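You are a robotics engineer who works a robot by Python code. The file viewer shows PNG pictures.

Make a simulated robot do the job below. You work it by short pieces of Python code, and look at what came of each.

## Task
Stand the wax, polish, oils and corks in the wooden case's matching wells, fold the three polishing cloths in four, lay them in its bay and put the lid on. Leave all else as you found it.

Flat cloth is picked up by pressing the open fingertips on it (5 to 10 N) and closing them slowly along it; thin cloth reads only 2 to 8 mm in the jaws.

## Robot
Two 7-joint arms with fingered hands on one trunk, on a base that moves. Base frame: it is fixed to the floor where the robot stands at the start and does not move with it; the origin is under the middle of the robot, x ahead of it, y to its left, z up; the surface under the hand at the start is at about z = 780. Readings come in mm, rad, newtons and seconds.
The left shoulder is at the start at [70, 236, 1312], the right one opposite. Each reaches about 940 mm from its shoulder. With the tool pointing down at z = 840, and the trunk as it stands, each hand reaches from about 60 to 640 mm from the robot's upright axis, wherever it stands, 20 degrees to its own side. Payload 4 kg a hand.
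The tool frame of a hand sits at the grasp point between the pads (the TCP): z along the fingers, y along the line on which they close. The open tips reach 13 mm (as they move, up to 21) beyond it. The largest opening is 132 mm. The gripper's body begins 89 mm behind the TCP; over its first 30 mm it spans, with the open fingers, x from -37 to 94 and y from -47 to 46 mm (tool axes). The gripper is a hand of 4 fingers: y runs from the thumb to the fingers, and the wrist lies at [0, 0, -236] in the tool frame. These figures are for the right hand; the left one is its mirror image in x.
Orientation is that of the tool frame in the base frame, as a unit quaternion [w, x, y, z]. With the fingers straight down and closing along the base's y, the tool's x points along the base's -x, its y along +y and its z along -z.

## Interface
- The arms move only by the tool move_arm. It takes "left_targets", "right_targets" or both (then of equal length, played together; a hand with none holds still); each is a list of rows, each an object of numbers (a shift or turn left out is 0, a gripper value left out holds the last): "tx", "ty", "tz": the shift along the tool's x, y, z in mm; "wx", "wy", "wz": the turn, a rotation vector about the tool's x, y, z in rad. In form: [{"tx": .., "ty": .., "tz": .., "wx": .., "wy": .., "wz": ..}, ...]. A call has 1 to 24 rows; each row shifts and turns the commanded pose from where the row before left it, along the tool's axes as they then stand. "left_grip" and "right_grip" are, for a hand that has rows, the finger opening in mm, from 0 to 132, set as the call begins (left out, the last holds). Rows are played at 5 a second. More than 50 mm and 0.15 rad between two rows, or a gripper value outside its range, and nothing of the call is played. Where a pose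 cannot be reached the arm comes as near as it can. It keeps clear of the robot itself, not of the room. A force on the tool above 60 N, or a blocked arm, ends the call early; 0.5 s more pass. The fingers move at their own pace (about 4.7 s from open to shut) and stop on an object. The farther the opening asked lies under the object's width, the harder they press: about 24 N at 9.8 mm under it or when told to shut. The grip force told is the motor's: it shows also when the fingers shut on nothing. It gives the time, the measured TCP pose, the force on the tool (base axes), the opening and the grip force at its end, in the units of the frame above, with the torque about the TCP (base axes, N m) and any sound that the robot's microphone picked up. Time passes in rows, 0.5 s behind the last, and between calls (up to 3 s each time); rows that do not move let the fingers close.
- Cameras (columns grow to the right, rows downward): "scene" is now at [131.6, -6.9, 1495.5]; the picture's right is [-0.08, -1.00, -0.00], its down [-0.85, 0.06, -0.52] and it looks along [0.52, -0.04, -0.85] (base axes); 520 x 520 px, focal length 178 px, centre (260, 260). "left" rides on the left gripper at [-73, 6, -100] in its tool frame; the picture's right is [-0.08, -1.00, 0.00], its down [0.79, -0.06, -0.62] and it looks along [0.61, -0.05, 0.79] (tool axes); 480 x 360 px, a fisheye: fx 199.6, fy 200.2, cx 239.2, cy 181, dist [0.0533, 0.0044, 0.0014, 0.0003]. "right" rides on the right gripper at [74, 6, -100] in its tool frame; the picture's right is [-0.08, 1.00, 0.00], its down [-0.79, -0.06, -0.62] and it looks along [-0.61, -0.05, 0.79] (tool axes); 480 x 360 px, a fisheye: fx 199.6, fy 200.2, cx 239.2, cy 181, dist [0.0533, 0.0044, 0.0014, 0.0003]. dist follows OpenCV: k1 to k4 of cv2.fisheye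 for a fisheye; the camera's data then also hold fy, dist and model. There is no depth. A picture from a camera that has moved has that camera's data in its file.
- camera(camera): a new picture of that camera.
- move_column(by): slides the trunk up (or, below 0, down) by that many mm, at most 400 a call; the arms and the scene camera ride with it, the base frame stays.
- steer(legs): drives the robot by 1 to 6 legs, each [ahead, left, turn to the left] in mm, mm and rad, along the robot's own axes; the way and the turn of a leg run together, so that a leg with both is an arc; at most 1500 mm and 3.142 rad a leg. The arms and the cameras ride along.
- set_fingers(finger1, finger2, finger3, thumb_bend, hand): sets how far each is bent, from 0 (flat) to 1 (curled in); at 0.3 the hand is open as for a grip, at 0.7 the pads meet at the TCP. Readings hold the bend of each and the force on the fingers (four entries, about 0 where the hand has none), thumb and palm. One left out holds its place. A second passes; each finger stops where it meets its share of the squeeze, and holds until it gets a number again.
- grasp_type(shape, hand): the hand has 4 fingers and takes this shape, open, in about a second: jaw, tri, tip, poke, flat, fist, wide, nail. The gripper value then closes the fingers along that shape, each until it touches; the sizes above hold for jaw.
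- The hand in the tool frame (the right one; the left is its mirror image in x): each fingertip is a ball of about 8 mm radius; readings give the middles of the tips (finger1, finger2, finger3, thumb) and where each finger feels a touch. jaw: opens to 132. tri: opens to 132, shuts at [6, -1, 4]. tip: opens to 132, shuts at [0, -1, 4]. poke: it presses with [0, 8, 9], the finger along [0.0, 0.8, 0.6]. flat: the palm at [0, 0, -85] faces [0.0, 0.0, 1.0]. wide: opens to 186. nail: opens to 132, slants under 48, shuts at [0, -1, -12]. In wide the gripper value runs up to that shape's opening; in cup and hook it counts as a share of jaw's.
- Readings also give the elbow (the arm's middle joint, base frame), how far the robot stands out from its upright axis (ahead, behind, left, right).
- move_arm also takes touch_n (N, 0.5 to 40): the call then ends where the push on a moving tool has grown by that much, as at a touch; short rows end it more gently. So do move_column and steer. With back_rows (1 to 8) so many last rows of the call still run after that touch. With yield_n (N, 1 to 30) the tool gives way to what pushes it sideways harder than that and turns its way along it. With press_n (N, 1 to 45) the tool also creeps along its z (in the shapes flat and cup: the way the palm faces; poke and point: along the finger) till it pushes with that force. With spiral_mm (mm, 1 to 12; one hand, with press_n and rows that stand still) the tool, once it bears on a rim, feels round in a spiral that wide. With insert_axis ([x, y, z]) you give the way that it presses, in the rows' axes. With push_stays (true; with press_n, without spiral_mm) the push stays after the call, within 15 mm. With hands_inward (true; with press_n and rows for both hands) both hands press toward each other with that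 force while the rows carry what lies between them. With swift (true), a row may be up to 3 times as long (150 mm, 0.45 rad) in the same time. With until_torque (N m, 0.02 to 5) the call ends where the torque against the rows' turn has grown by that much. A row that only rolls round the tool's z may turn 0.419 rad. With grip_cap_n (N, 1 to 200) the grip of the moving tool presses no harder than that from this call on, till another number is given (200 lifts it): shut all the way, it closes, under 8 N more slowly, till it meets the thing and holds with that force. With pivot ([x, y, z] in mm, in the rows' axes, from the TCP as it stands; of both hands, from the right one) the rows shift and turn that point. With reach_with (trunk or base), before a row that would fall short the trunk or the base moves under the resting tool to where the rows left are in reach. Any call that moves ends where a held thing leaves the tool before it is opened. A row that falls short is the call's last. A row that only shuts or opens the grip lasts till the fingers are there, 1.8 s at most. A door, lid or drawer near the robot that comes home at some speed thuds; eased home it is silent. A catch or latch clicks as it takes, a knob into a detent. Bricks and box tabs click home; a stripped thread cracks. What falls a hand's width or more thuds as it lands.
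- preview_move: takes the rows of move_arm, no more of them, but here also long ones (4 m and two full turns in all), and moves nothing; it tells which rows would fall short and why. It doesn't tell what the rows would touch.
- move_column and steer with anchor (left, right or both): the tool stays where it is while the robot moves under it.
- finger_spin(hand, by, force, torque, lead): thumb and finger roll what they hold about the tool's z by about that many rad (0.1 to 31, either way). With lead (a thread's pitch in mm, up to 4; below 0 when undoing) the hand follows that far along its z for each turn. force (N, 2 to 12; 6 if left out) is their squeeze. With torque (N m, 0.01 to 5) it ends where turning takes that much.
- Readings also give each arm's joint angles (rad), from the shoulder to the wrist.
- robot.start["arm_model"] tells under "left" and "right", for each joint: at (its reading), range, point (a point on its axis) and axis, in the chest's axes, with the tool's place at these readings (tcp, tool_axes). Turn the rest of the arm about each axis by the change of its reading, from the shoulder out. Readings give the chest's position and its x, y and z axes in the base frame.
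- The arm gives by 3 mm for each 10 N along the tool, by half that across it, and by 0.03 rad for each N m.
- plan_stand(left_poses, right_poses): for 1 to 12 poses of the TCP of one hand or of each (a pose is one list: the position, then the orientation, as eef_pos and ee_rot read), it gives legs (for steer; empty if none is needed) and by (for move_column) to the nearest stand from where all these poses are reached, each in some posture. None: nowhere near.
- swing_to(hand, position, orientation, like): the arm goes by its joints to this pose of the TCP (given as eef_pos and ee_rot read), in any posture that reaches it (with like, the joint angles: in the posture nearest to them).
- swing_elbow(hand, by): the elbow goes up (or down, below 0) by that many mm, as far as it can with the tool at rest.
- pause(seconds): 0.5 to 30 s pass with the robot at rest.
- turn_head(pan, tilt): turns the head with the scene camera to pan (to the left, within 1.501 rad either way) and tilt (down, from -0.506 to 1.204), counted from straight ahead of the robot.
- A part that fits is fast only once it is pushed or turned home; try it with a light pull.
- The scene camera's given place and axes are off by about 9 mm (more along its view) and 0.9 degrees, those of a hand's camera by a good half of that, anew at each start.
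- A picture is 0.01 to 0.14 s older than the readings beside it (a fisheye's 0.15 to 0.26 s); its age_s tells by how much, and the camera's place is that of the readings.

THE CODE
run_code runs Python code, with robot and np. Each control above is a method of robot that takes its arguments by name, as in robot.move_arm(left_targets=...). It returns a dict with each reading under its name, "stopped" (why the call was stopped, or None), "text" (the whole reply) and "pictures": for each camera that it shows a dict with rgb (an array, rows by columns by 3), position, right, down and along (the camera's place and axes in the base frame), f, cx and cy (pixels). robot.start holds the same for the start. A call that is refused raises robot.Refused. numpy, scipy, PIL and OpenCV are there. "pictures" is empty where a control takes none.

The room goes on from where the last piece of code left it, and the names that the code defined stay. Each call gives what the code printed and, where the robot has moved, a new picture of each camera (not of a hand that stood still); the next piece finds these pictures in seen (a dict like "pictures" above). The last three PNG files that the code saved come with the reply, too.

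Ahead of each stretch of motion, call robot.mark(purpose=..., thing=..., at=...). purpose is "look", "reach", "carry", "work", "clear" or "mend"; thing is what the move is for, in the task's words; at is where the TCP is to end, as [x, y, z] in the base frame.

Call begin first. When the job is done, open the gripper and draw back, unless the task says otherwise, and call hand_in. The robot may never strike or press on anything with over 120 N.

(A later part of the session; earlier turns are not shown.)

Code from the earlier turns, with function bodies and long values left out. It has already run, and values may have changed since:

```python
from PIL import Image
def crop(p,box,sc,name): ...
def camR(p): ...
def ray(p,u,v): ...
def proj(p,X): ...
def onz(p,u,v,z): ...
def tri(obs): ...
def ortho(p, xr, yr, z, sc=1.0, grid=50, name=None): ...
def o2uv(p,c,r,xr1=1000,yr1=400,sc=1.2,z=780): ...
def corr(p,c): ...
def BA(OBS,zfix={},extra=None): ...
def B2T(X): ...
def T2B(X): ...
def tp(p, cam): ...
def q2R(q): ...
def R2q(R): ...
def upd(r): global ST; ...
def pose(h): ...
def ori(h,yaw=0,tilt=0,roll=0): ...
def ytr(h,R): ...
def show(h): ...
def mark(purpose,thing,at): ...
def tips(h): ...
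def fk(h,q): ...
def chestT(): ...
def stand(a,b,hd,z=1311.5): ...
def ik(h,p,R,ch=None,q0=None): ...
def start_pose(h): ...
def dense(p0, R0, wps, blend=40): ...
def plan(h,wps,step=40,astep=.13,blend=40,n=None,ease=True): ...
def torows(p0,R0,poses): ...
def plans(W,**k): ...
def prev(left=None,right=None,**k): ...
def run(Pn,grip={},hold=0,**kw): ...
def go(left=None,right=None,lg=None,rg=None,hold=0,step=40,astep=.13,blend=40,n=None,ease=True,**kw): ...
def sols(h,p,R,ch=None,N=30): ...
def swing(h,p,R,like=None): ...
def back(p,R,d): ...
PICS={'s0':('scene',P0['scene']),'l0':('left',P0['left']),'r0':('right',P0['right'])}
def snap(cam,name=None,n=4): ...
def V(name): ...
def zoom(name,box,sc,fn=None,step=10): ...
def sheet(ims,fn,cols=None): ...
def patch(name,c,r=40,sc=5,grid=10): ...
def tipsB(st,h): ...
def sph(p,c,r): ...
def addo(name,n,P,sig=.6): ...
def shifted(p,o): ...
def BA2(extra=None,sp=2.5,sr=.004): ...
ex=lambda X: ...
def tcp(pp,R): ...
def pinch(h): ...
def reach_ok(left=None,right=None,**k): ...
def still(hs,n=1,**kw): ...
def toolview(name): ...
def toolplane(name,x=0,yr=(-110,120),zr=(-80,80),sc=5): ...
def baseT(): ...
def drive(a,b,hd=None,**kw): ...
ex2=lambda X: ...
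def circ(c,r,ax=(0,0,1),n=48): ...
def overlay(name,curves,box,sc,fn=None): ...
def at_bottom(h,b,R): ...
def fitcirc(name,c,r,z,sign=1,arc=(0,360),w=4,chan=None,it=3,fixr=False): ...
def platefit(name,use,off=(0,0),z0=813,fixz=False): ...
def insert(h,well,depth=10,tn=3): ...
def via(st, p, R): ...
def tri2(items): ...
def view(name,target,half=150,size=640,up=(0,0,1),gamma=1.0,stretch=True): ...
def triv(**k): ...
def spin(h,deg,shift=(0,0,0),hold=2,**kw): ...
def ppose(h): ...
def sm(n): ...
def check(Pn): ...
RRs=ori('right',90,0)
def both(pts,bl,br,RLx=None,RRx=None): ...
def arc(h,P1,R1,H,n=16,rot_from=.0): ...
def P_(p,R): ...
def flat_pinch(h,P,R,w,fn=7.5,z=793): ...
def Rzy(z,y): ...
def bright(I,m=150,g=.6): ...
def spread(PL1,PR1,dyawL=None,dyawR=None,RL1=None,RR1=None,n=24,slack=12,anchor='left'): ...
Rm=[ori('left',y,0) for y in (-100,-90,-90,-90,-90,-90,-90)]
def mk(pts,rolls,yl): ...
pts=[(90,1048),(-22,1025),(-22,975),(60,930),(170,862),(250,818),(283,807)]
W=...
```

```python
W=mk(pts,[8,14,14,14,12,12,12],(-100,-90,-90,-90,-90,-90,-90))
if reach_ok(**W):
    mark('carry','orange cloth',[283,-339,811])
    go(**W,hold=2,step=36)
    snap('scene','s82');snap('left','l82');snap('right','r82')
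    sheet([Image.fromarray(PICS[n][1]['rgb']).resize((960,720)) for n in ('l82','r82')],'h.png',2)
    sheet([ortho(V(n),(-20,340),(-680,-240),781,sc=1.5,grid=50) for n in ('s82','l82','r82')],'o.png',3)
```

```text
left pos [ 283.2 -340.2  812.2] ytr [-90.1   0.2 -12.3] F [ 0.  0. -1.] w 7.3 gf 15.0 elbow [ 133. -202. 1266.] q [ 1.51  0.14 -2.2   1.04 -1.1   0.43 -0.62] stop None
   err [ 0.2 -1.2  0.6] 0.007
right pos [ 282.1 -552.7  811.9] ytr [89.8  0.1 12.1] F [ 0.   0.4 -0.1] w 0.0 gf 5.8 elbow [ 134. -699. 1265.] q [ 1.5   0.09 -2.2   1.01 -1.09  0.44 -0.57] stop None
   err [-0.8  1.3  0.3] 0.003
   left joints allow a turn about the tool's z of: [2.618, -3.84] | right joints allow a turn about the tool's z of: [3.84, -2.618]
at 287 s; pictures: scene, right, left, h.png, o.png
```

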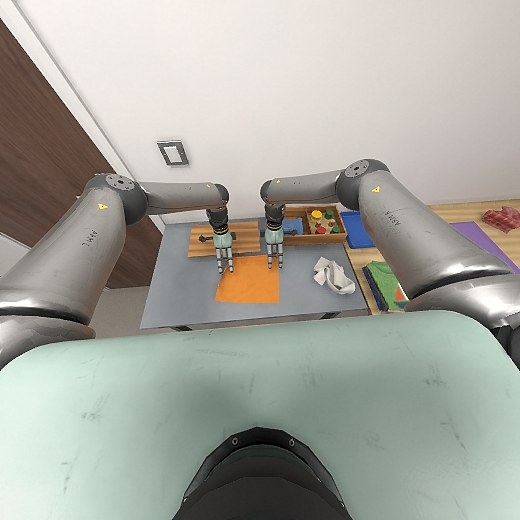

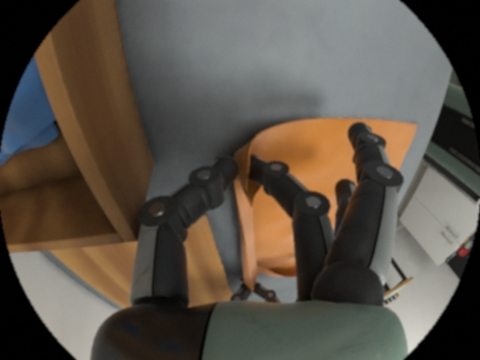

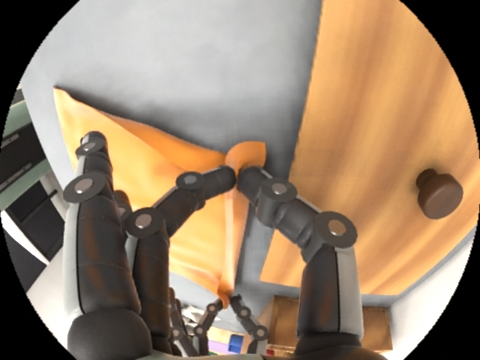

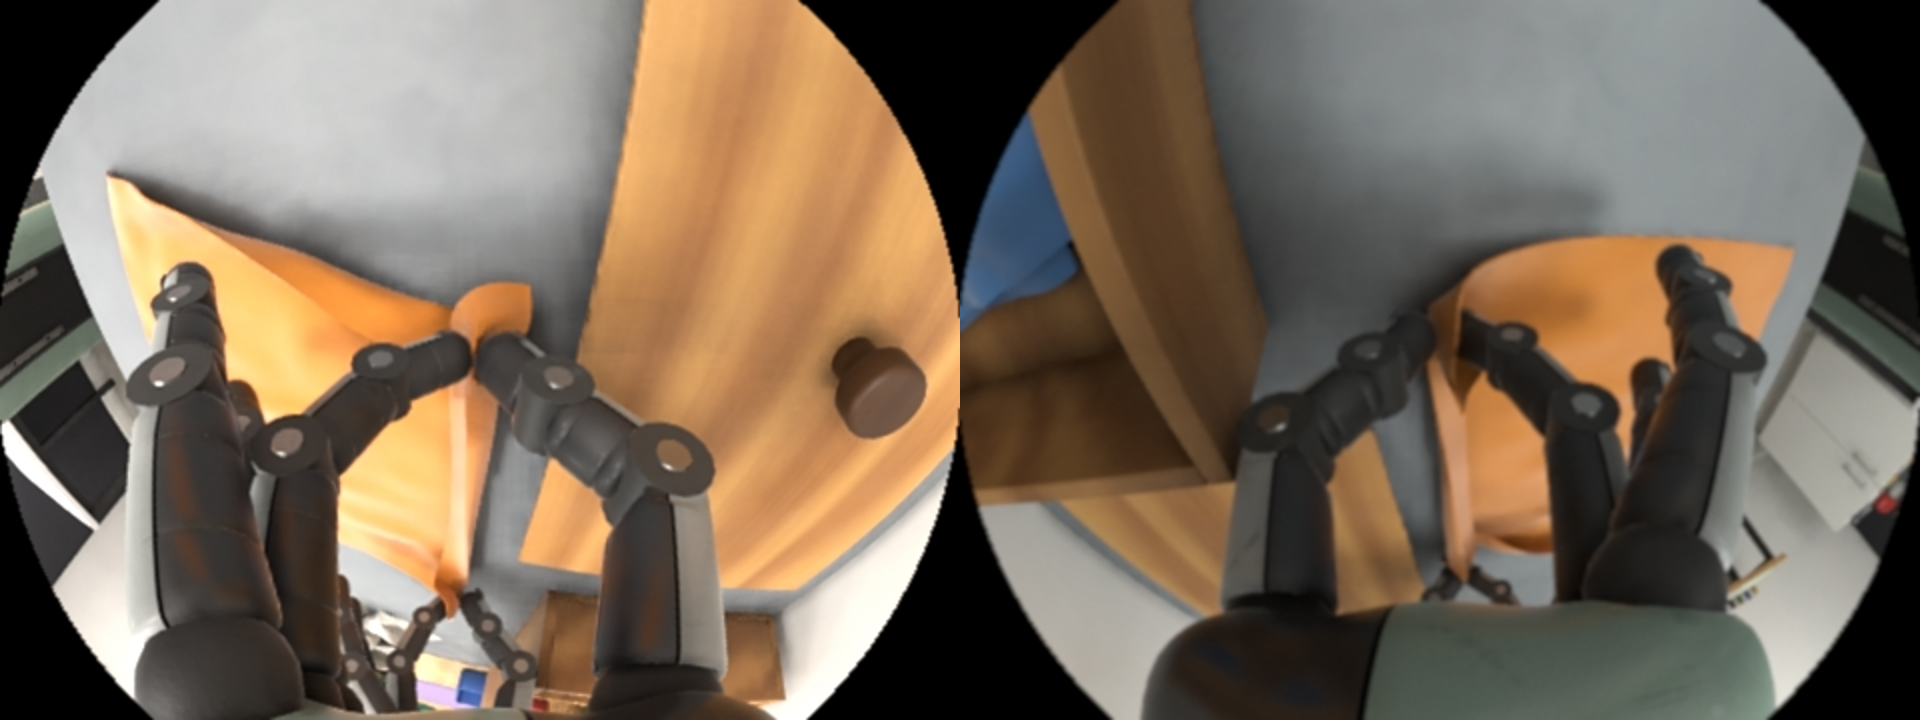

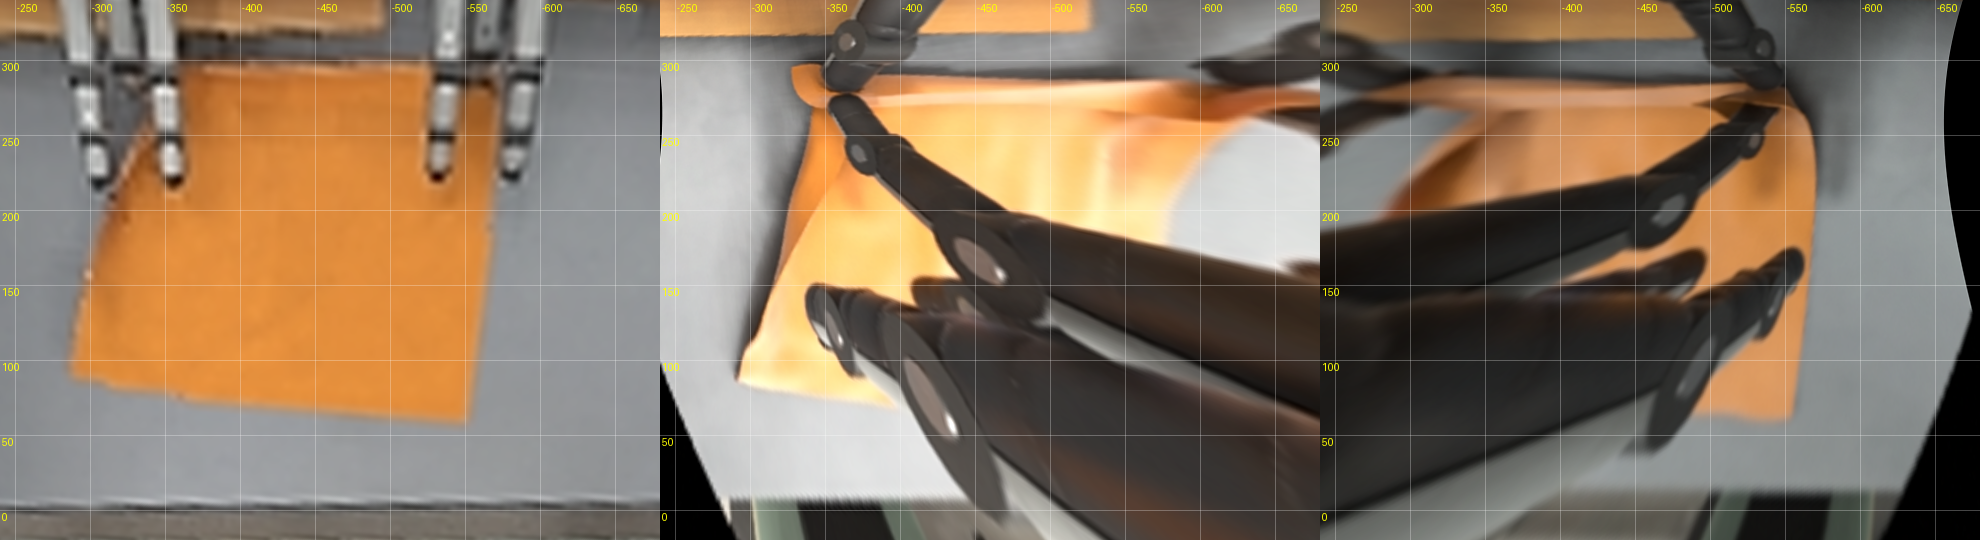

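```python
ims=[view('s81',[260,-345,830],half=110),view('l81',[260,-345,830],half=110,up=(0,1,0)),view('r81',[285,-560,830],half=110,up=(0,-1,0))]
sheet(ims,'o.png',3)
ims=[view('l82',[270,-345,805],half=80,up=(1,0,0)),view('r82',[270,-345,805],half=70,up=(0,0,1)),view('l82',[270,-553,805],half=70,up=(0,0,1))]
sheet(ims,'h.png',3)
view('l81',[260,-345,830],half=110,up=(0,1,0));
```

```text
at 287 s; pictures: o.png, h.png
```

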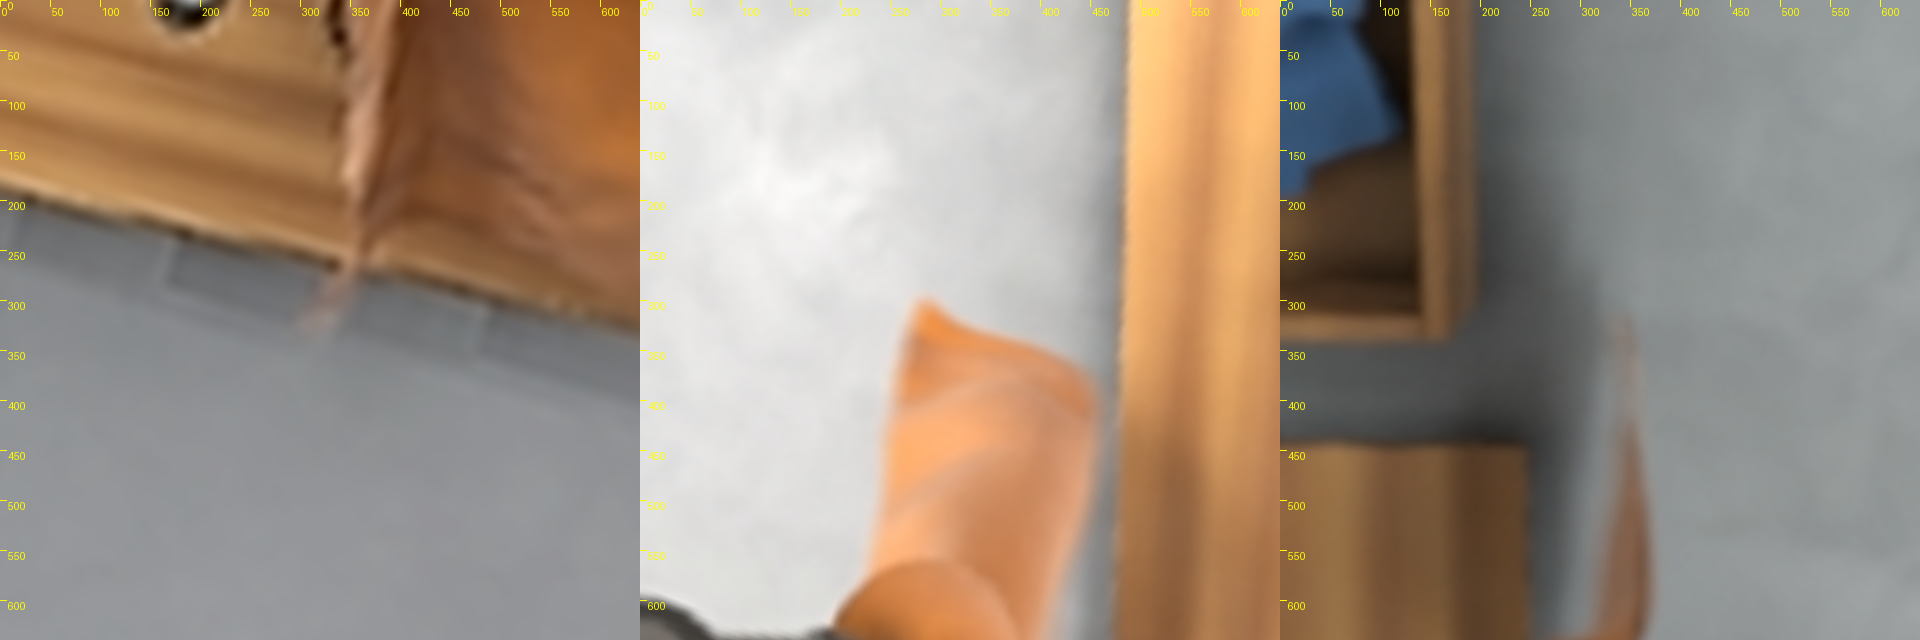

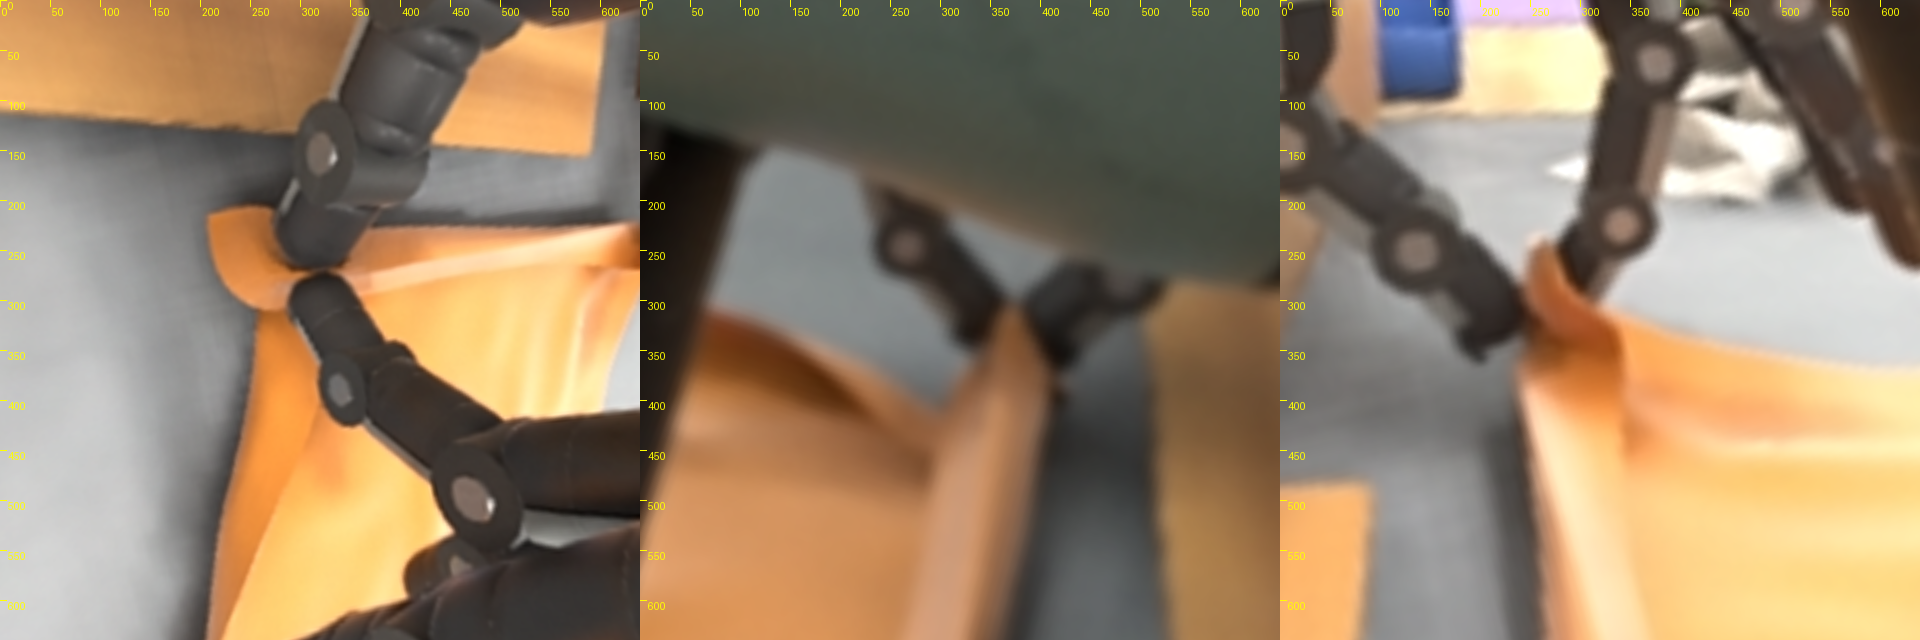

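```python
print(triv(s81=(312,328),l81=(285,299)))
ims=[view('l82',[200,-325,795],half=110,up=(1,0,0)),view('r82',[200,-325,795],half=110,up=(0,0,1)),view('s82',[200,-325,795],half=110,up=(1,0,0))]
sheet(ims,'h.png',3)
```

```text
(array([ 250.558, -340.62 ,  835.68 ]), [array([-11.9,   2.4]), array([ 4.9, 11.1])])
at 287 s; pictures: h.png
```

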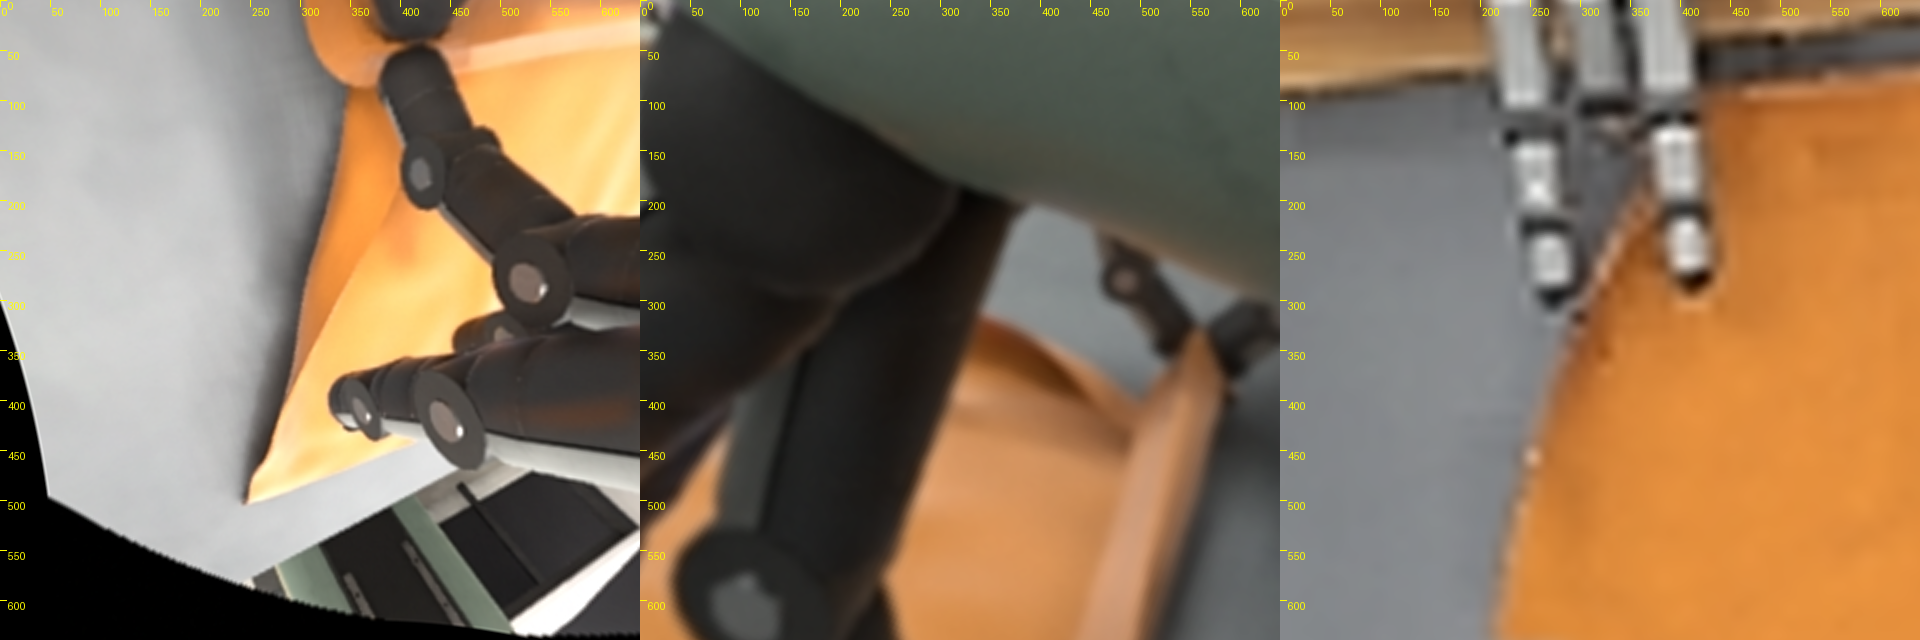

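```python
RL1=ori('left',-52,0,0); RR1=ori('right',83,0,0)
Pn={'left':arc('left',[125,-325,802],RL1,66,n=16),'right':arc('right',[95.5,-541,802],RR1,72,n=16)}
print([round(float(np.linalg.norm(Pn['left'][i][0]-Pn['right'][i][0]))) for i in range(16)])
t=robot.preview_move(**{h+'_targets':torows(*start_pose(h),Pn[h]) for h in Pn})['text']; print(t[:200])
if t.startswith('every row'):
    mark('work','orange cloth',[125,-325,806])
    run(Pn,hold=2)
    snap('scene','s83');snap('left','l83');snap('right','r83')
    sheet([Image.fromarray(PICS[n][1]['rgb']).resize((960,720)) for n in ('l83','r83')],'h.png',2)
    sheet([ortho(V(n),(-20,340),(-680,-240),783,sc=1.5,grid=50) for n in ('s83','l83','r83')],'o.png',3)
```

```text
[215, 215, 215, 215, 215, 215, 216, 216, 216, 216, 217, 217, 217, 217, 217, 217]
every row is in reach
left fingertips at the last pose, as now bent (base frame): [[487.0, -115.0, 807.0], [550.0, -63.0, 804.0], [526.0, -140.0, 806.0], [559.0, -49.0, 805.0]]
right fingertips at the
left pos [ 124.4 -326.   807.5] ytr [-52.1   0.2  -0.3] F [-0.5 -1.3 -0.9] w 7.2 gf 14.6 elbow [  97.  -75. 1252.] q [ 1.44  0.52 -2.05  1.93 -1.09 -0.29  0.45] stop None
   err [ 0.2 -0.4  1. ] 0.007
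right pos [  93.  -539.7  806.9] ytr [83.1  0.1  0.2] F [0.6 1.5 0. ] w 0.0 gf 5.8 elbow [ 121. -787. 1257.] q [ 1.47  0.35 -2.1   1.96 -1.07 -0.29  0.12] stop None
   err [-1.5  1.2  0.4] 0.005
   left joints allow a turn about the tool's z of: [3.665, -2.618] | right joints allow a turn about the tool's z of: [2.967, -3.316]
at 292 s; pictures: scene, right, left, h.png, o.png
```

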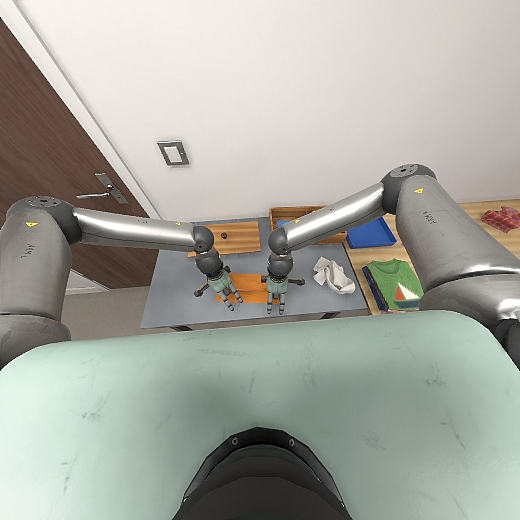

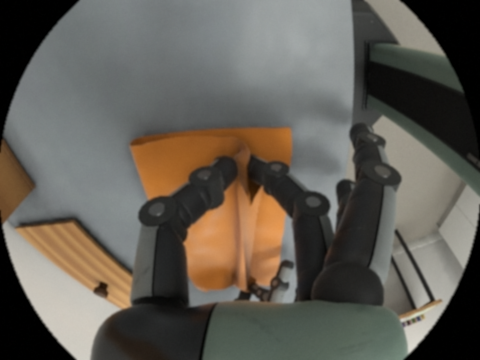

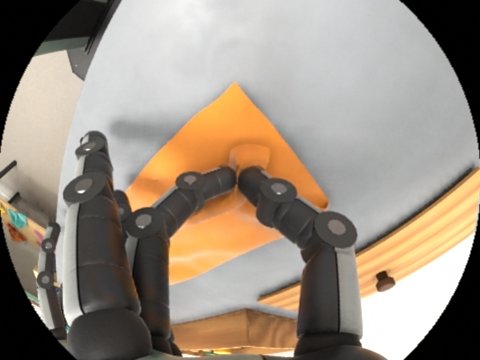

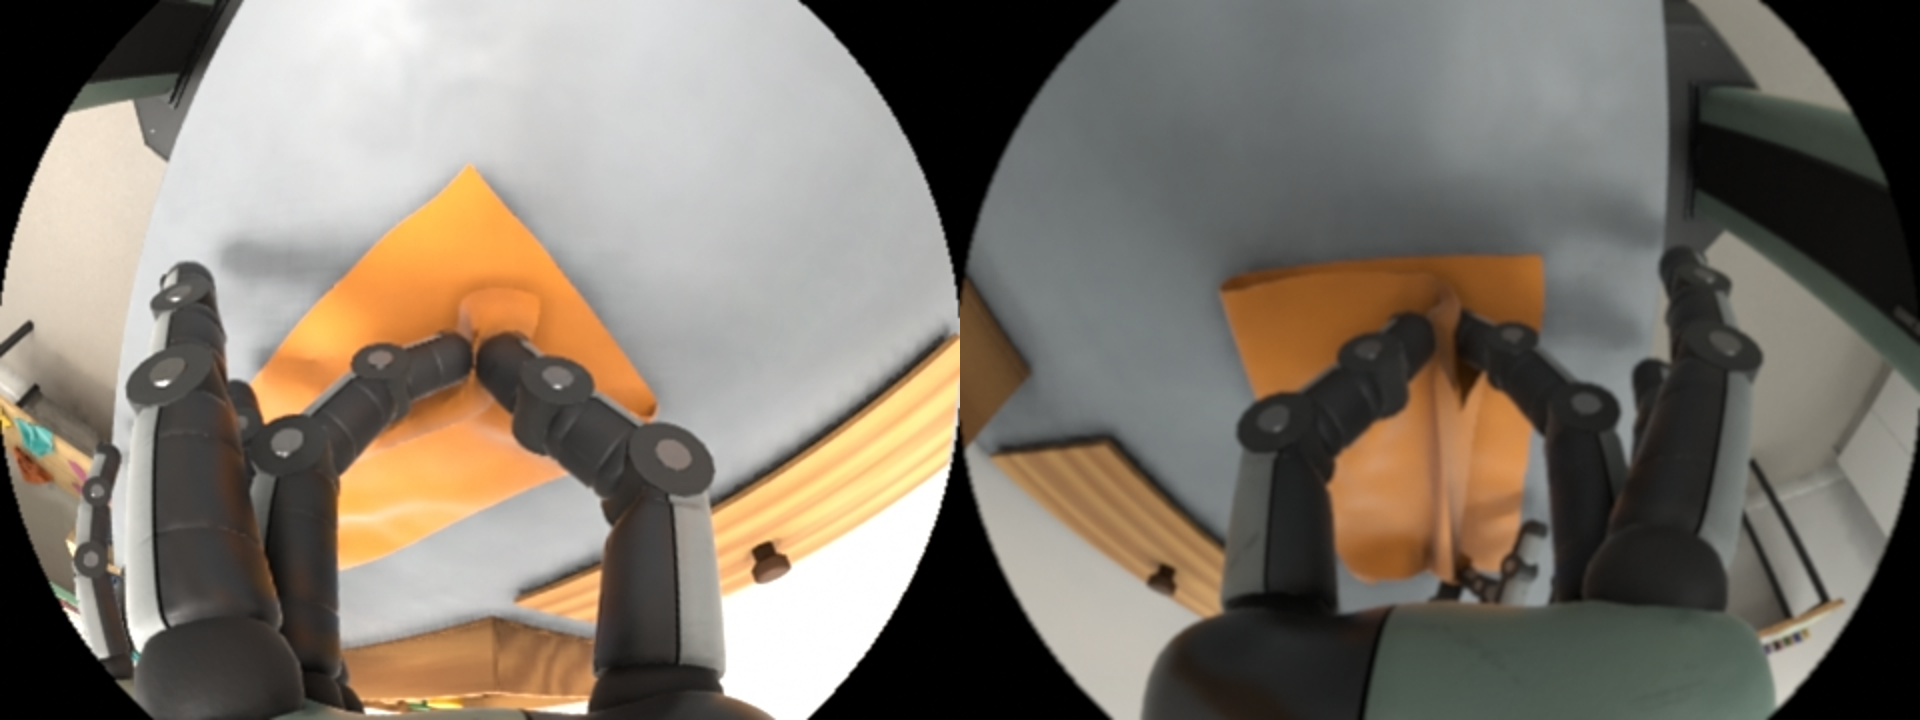

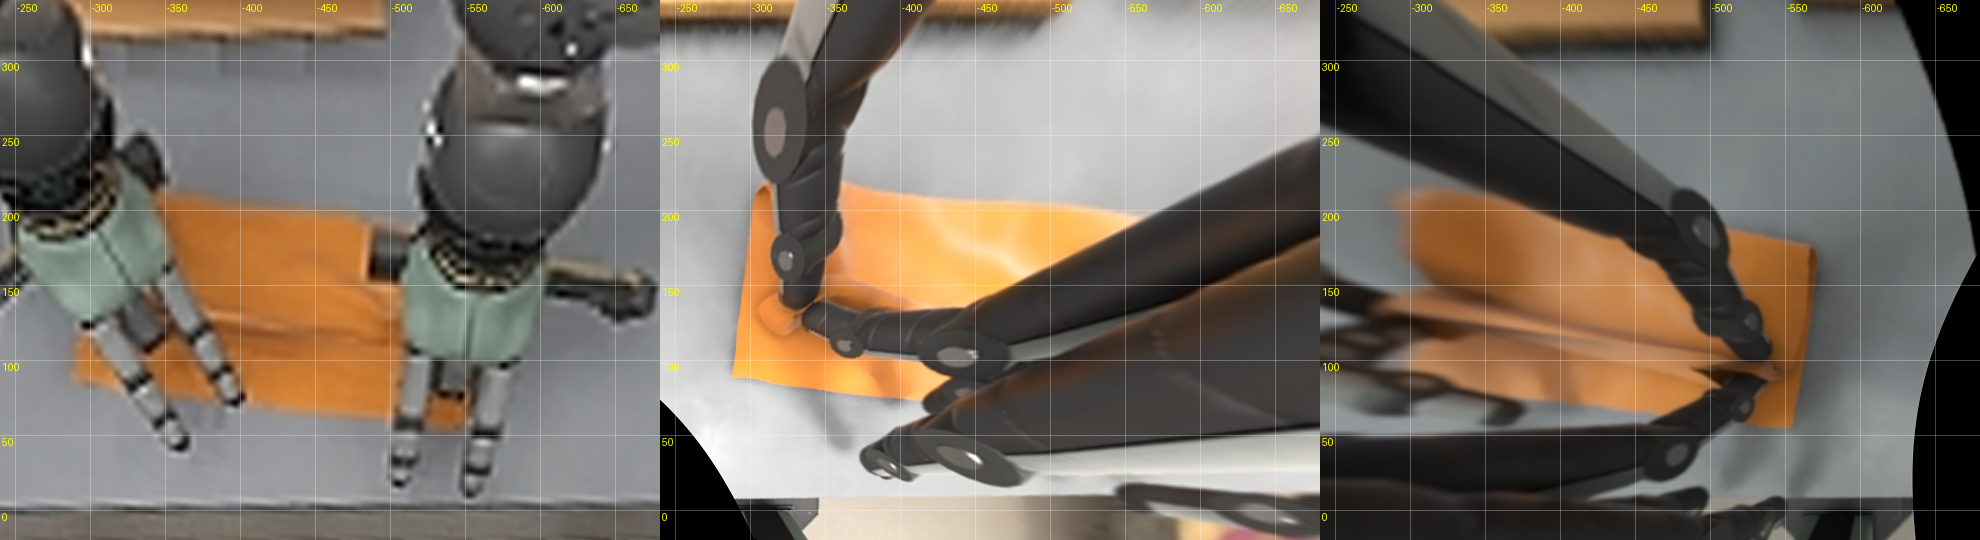

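```python
mark('work','orange cloth',[105,-541.5,805])
go(left=[P_([125,-325,799],RL1)],right=[P_([105,-541.5,800],RR1)],n=3,ease=False)
mark('clear','orange cloth',[125,-200,930])
still(['left','right'],3,grip={'left':36,'right':40})
Rc=ori('right',-7,0,0)
W=dict(left=[P_([120,-319,830],RL1),P_([118,-290,885],RL1),P_([125,-200,925],ori('left',-45,0))],
       right=[P_([93,-540,825],RR1),P_([95,-530,870],ori('right',62,0)),P_([132,-445,885],Rc)])
if reach_ok(**W):
    go(**W,hold=2)
    snap('scene','s84');snap('left','l84');snap('right','r84')
    sheet([ortho(V(n),(-20,300),(-620,-240),785,sc=1.7,grid=50) for n in ('s84','l84','r84')],'o.png',3)
```

```text
left pos [ 124.4 -327.   804.5] ytr [-52.1   0.2  -0.3] F [-0.3 -0.6 -0.6] w 7.2 gf 15.1 elbow [  98.  -76. 1251.] q [ 1.44  0.52 -2.05  1.92 -1.09 -0.29  0.45] stop None
   err [ 0.2 -1.3  1. ] 0.007
right pos [ 102.6 -540.5  805.4] ytr [83.1  0.1  0.2] F [-0.1  0.8  0.1] w 0.0 gf 5.2 elbow [ 122. -785. 1261.] q [ 1.48  0.34 -2.12  1.93 -1.05 -0.27  0.09] stop None
   err [-1.4  0.9  0.9] 0.005
   left joints allow a turn about the tool's z of: [3.665, -2.618] | right joints allow a turn about the tool's z of: [2.967, -3.316]
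left pos [ 124.4 -326.9  804.4] ytr [-52.1   0.2  -0.3] F [ 0.   0.  -0.9] w 35.7 gf 0.1 elbow [  98.  -76. 1251.] q [ 1.44  0.52 -2.05  1.92 -1.09 -0.29  0.45] stop None
   err [ 0.2 -1.3  0.9] 0.007
right pos [ 102.6 -540.5  805.4] ytr [83.1  0.   0.3] F [-0.1  0.   0. ] w 39.0 gf 0.0 elbow [ 122. -785. 1261.] q [ 1.48  0.34 -2.12  1.93 -1.05 -0.27  0.09] stop None
   err [-1.4  0.9  0.9] 0.006
   left joints allow a turn about the tool's z of: [3.665, -2.618] | right joints allow a turn about the tool's z of: [2.967, -3.316]
left pos [ 124.7 -201.3  929.8] ytr [-45.3  -0.   -0.5] F [-0.3  0.2 -0.8] w 35.7 gf 0.1 elbow [  10.   43. 1331.] q [ 1.74  0.95 -2.    2.19 -1.27 -0.09  0.41] stop None
   err [ 0.4 -0.6  0.3] 0.01
right pos [ 131.3 -442.6  890.7] ytr [-6.7 -0.2 -0.1] F [ 0.  -0.2 -0.1] w 39.1 gf 0.1 elbow [ 136. -709. 1302.] q [ 1.59  0.13 -1.92  1.82 -1.23 -0.06  1.8 ] stop None
   err [-0.8  1.4  1.2] 0.007
   left joints allow a turn about the tool's z of: [3.491, -2.618] | right joints allow a turn about the tool's z of: [1.222, -5.061]
at 299 s; pictures: scene, right, left, o.png
```

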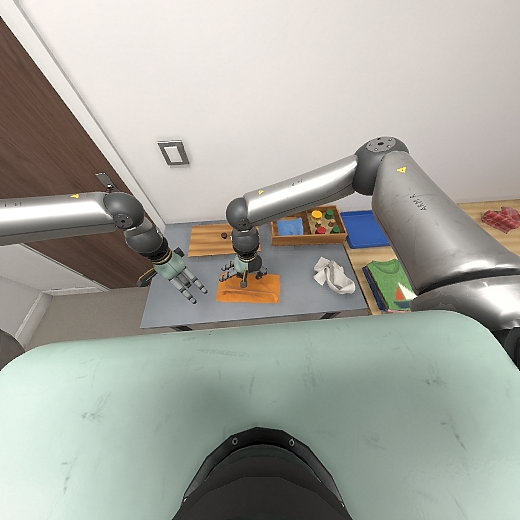

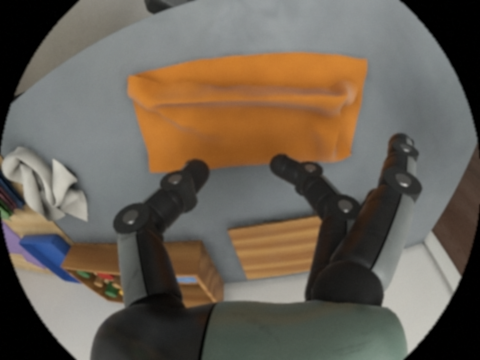

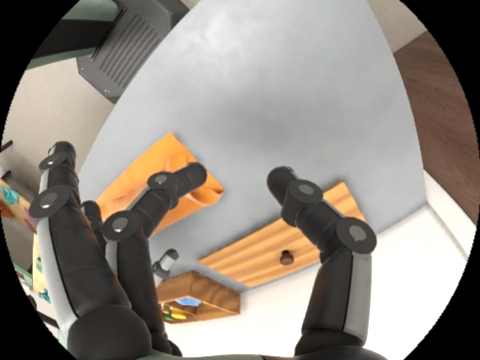

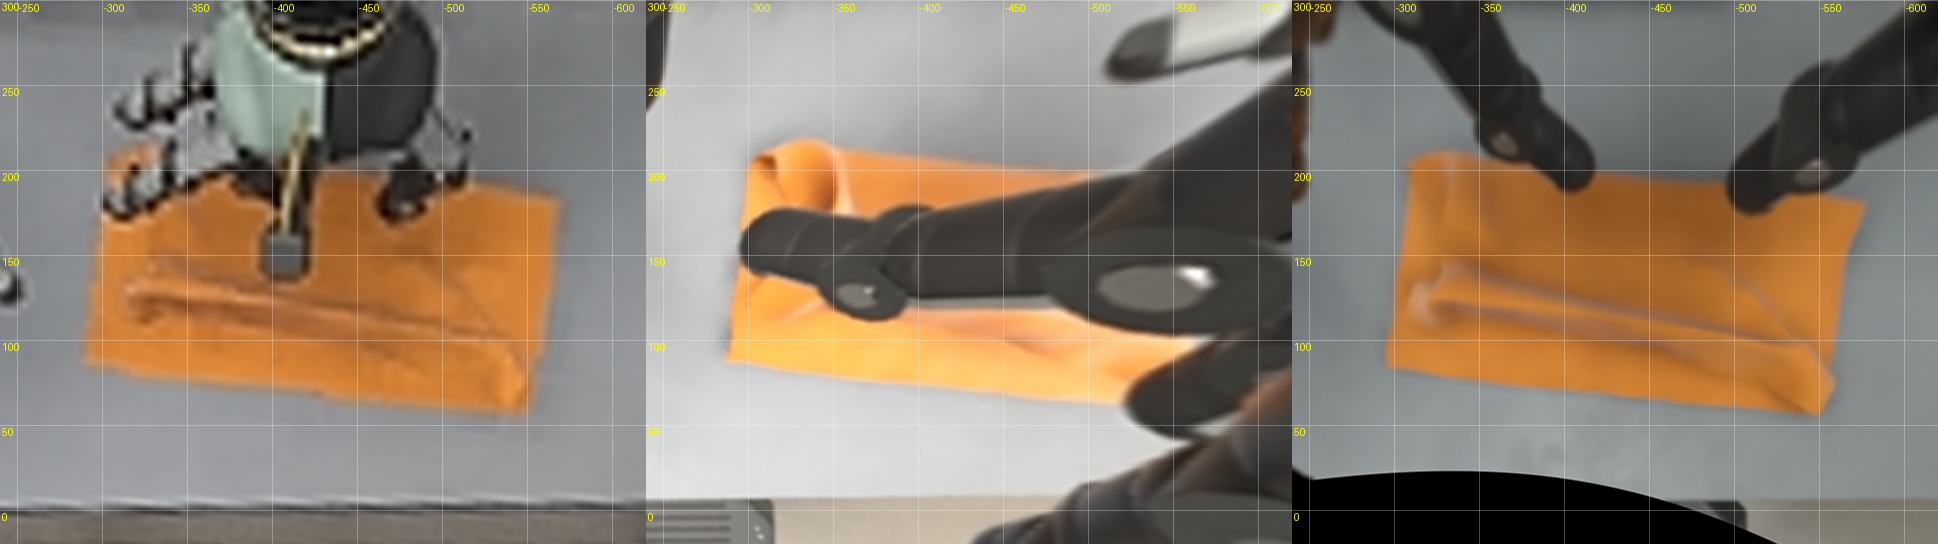

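```python
ortho(V('r84'),(30,240),(-600,-270),788,sc=4,grid=50).save('o.png')
ims=[view('l84',[150,-330,790],half=90,up=(0,0,1),size=800),view('s84',[120,-350,790],half=90,up=(0,0,1),size=800)]
sheet(ims,'h.png',2)
```

```text
at 299 s; pictures: o.png, h.png
```

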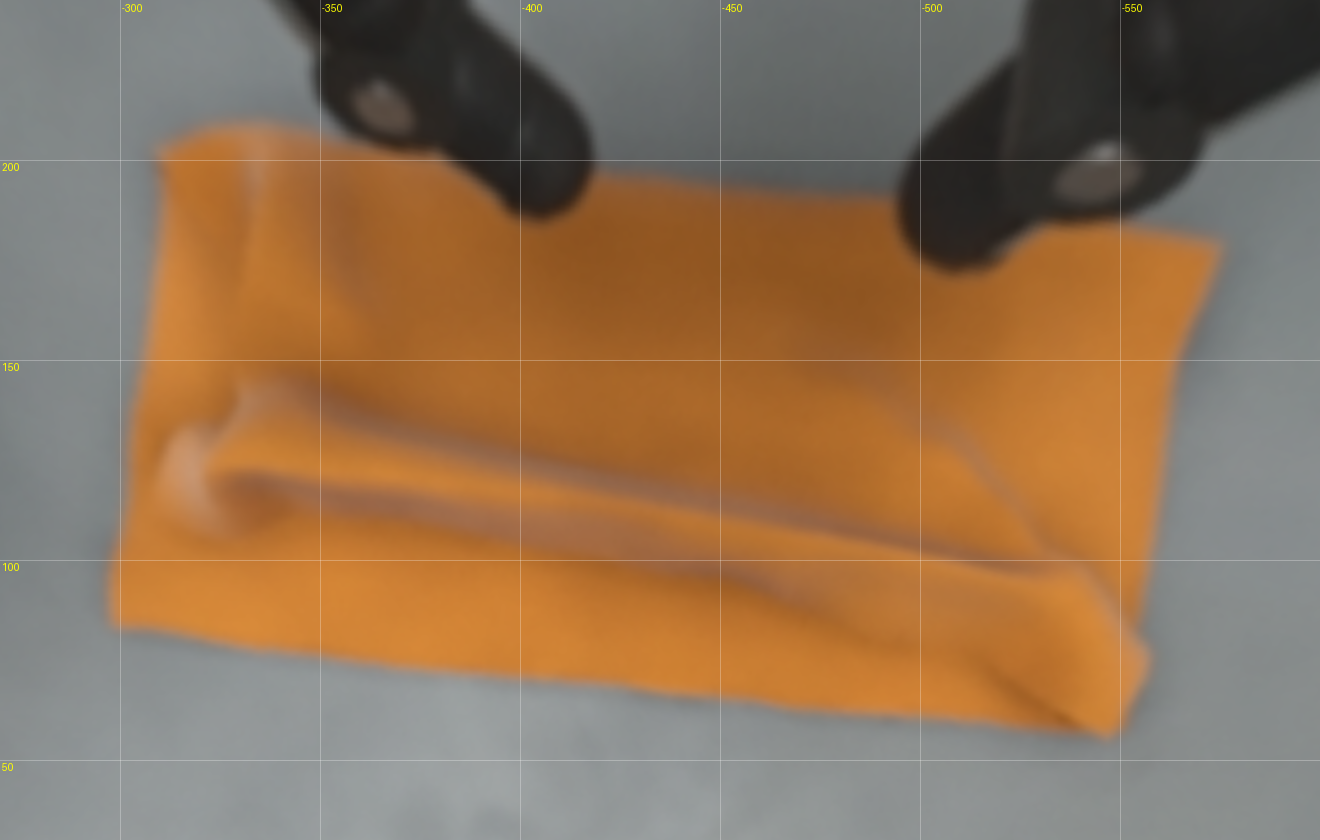

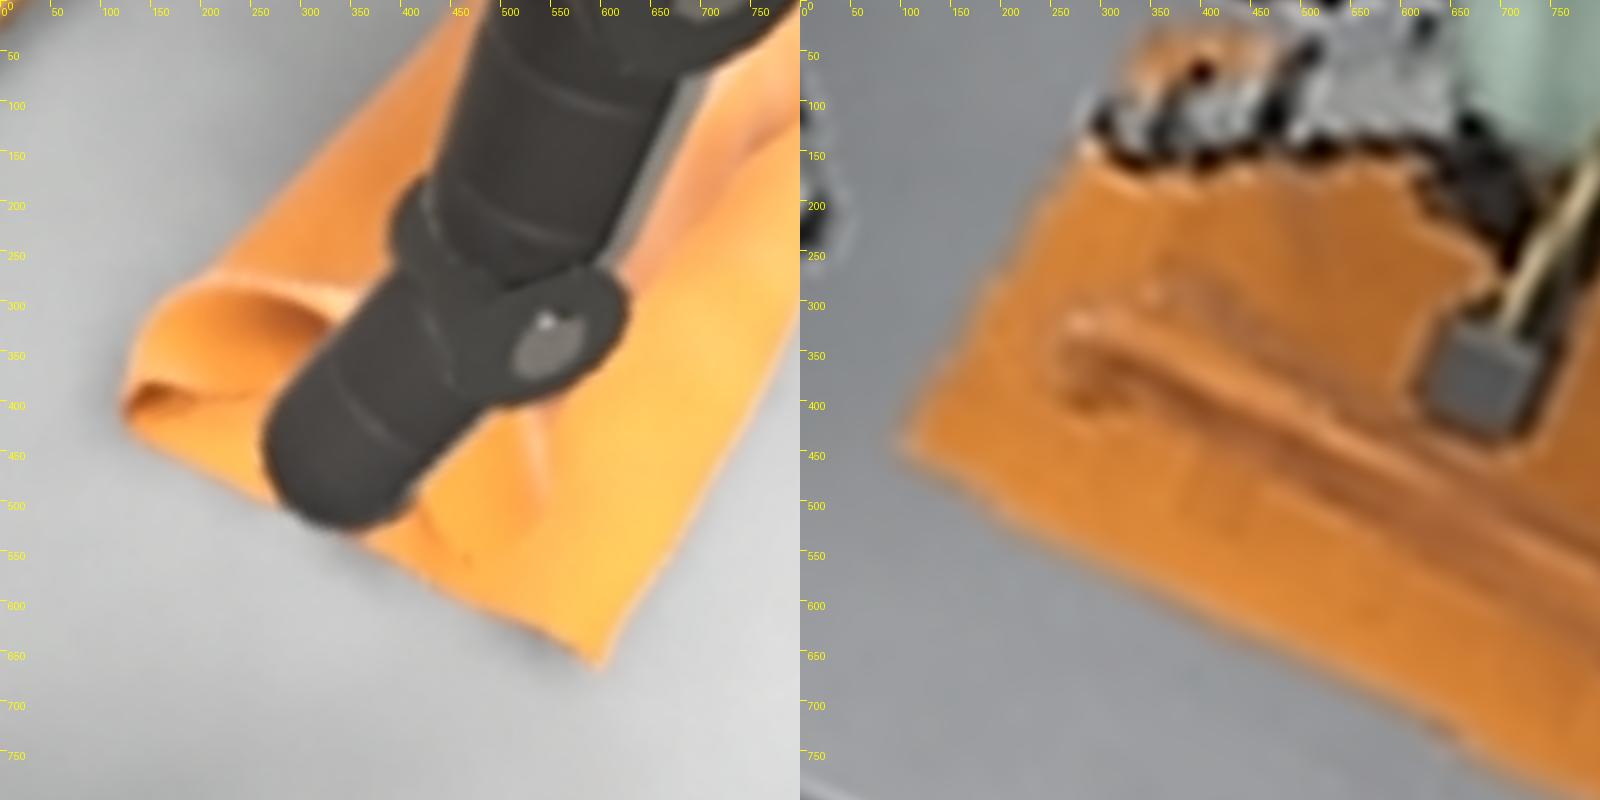

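```python
Rk=ori('right',-52,0,0)
W=dict(left=[P_([140,-90,965],ori('left',-30,0))],right=[P_([120,-350,875],ori('right',-40,0)),P_([115,-320,845],Rk)])
if reach_ok(**W):
    mark('mend','orange cloth',[115,-320,850])
    go(**W,hold=2,rg=34)
    snap('right','r85'); snap('scene','s85')
    ortho(V('r85'),(60,230),(-430,-260),790,sc=5,grid=25).save('o.png')
    sheet([view('r85',[120,-322,792],half=60,up=(1,-1,0),size=800),view('r84',[120,-322,792],half=60,up=(1,-1,0),size=800)],'h.png',2)
```

```text
left pos [140.  -91.4 968.9] ytr [-30.1   0.   -0.3] F [-0.1  0.4 -0.6] w 35.7 gf 0.1 elbow [ -68.   91. 1344.] q [ 1.93  1.21 -2.08  2.1  -1.36  0.03  0.33] stop None
   err [ 0.5 -0.5 -0.6] 0.006
right pos [ 114.4 -317.7  851. ] ytr [-51.7  -0.2  -0.1] F [ 0.2 -0.1  0. ] w 33.8 gf 0.1 elbow [ 116. -588. 1255.] q [ 1.45 -0.22 -1.9   1.43 -1.25 -0.08  2.56] stop None
   err [-1.4  1.7  1.5] 0.006
   left joints allow a turn about the tool's z of: [3.316, -2.618] | right joints allow a turn about the tool's z of: [0.524, -5.76]
at 301 s; pictures: scene, right, left, o.png, h.png
```

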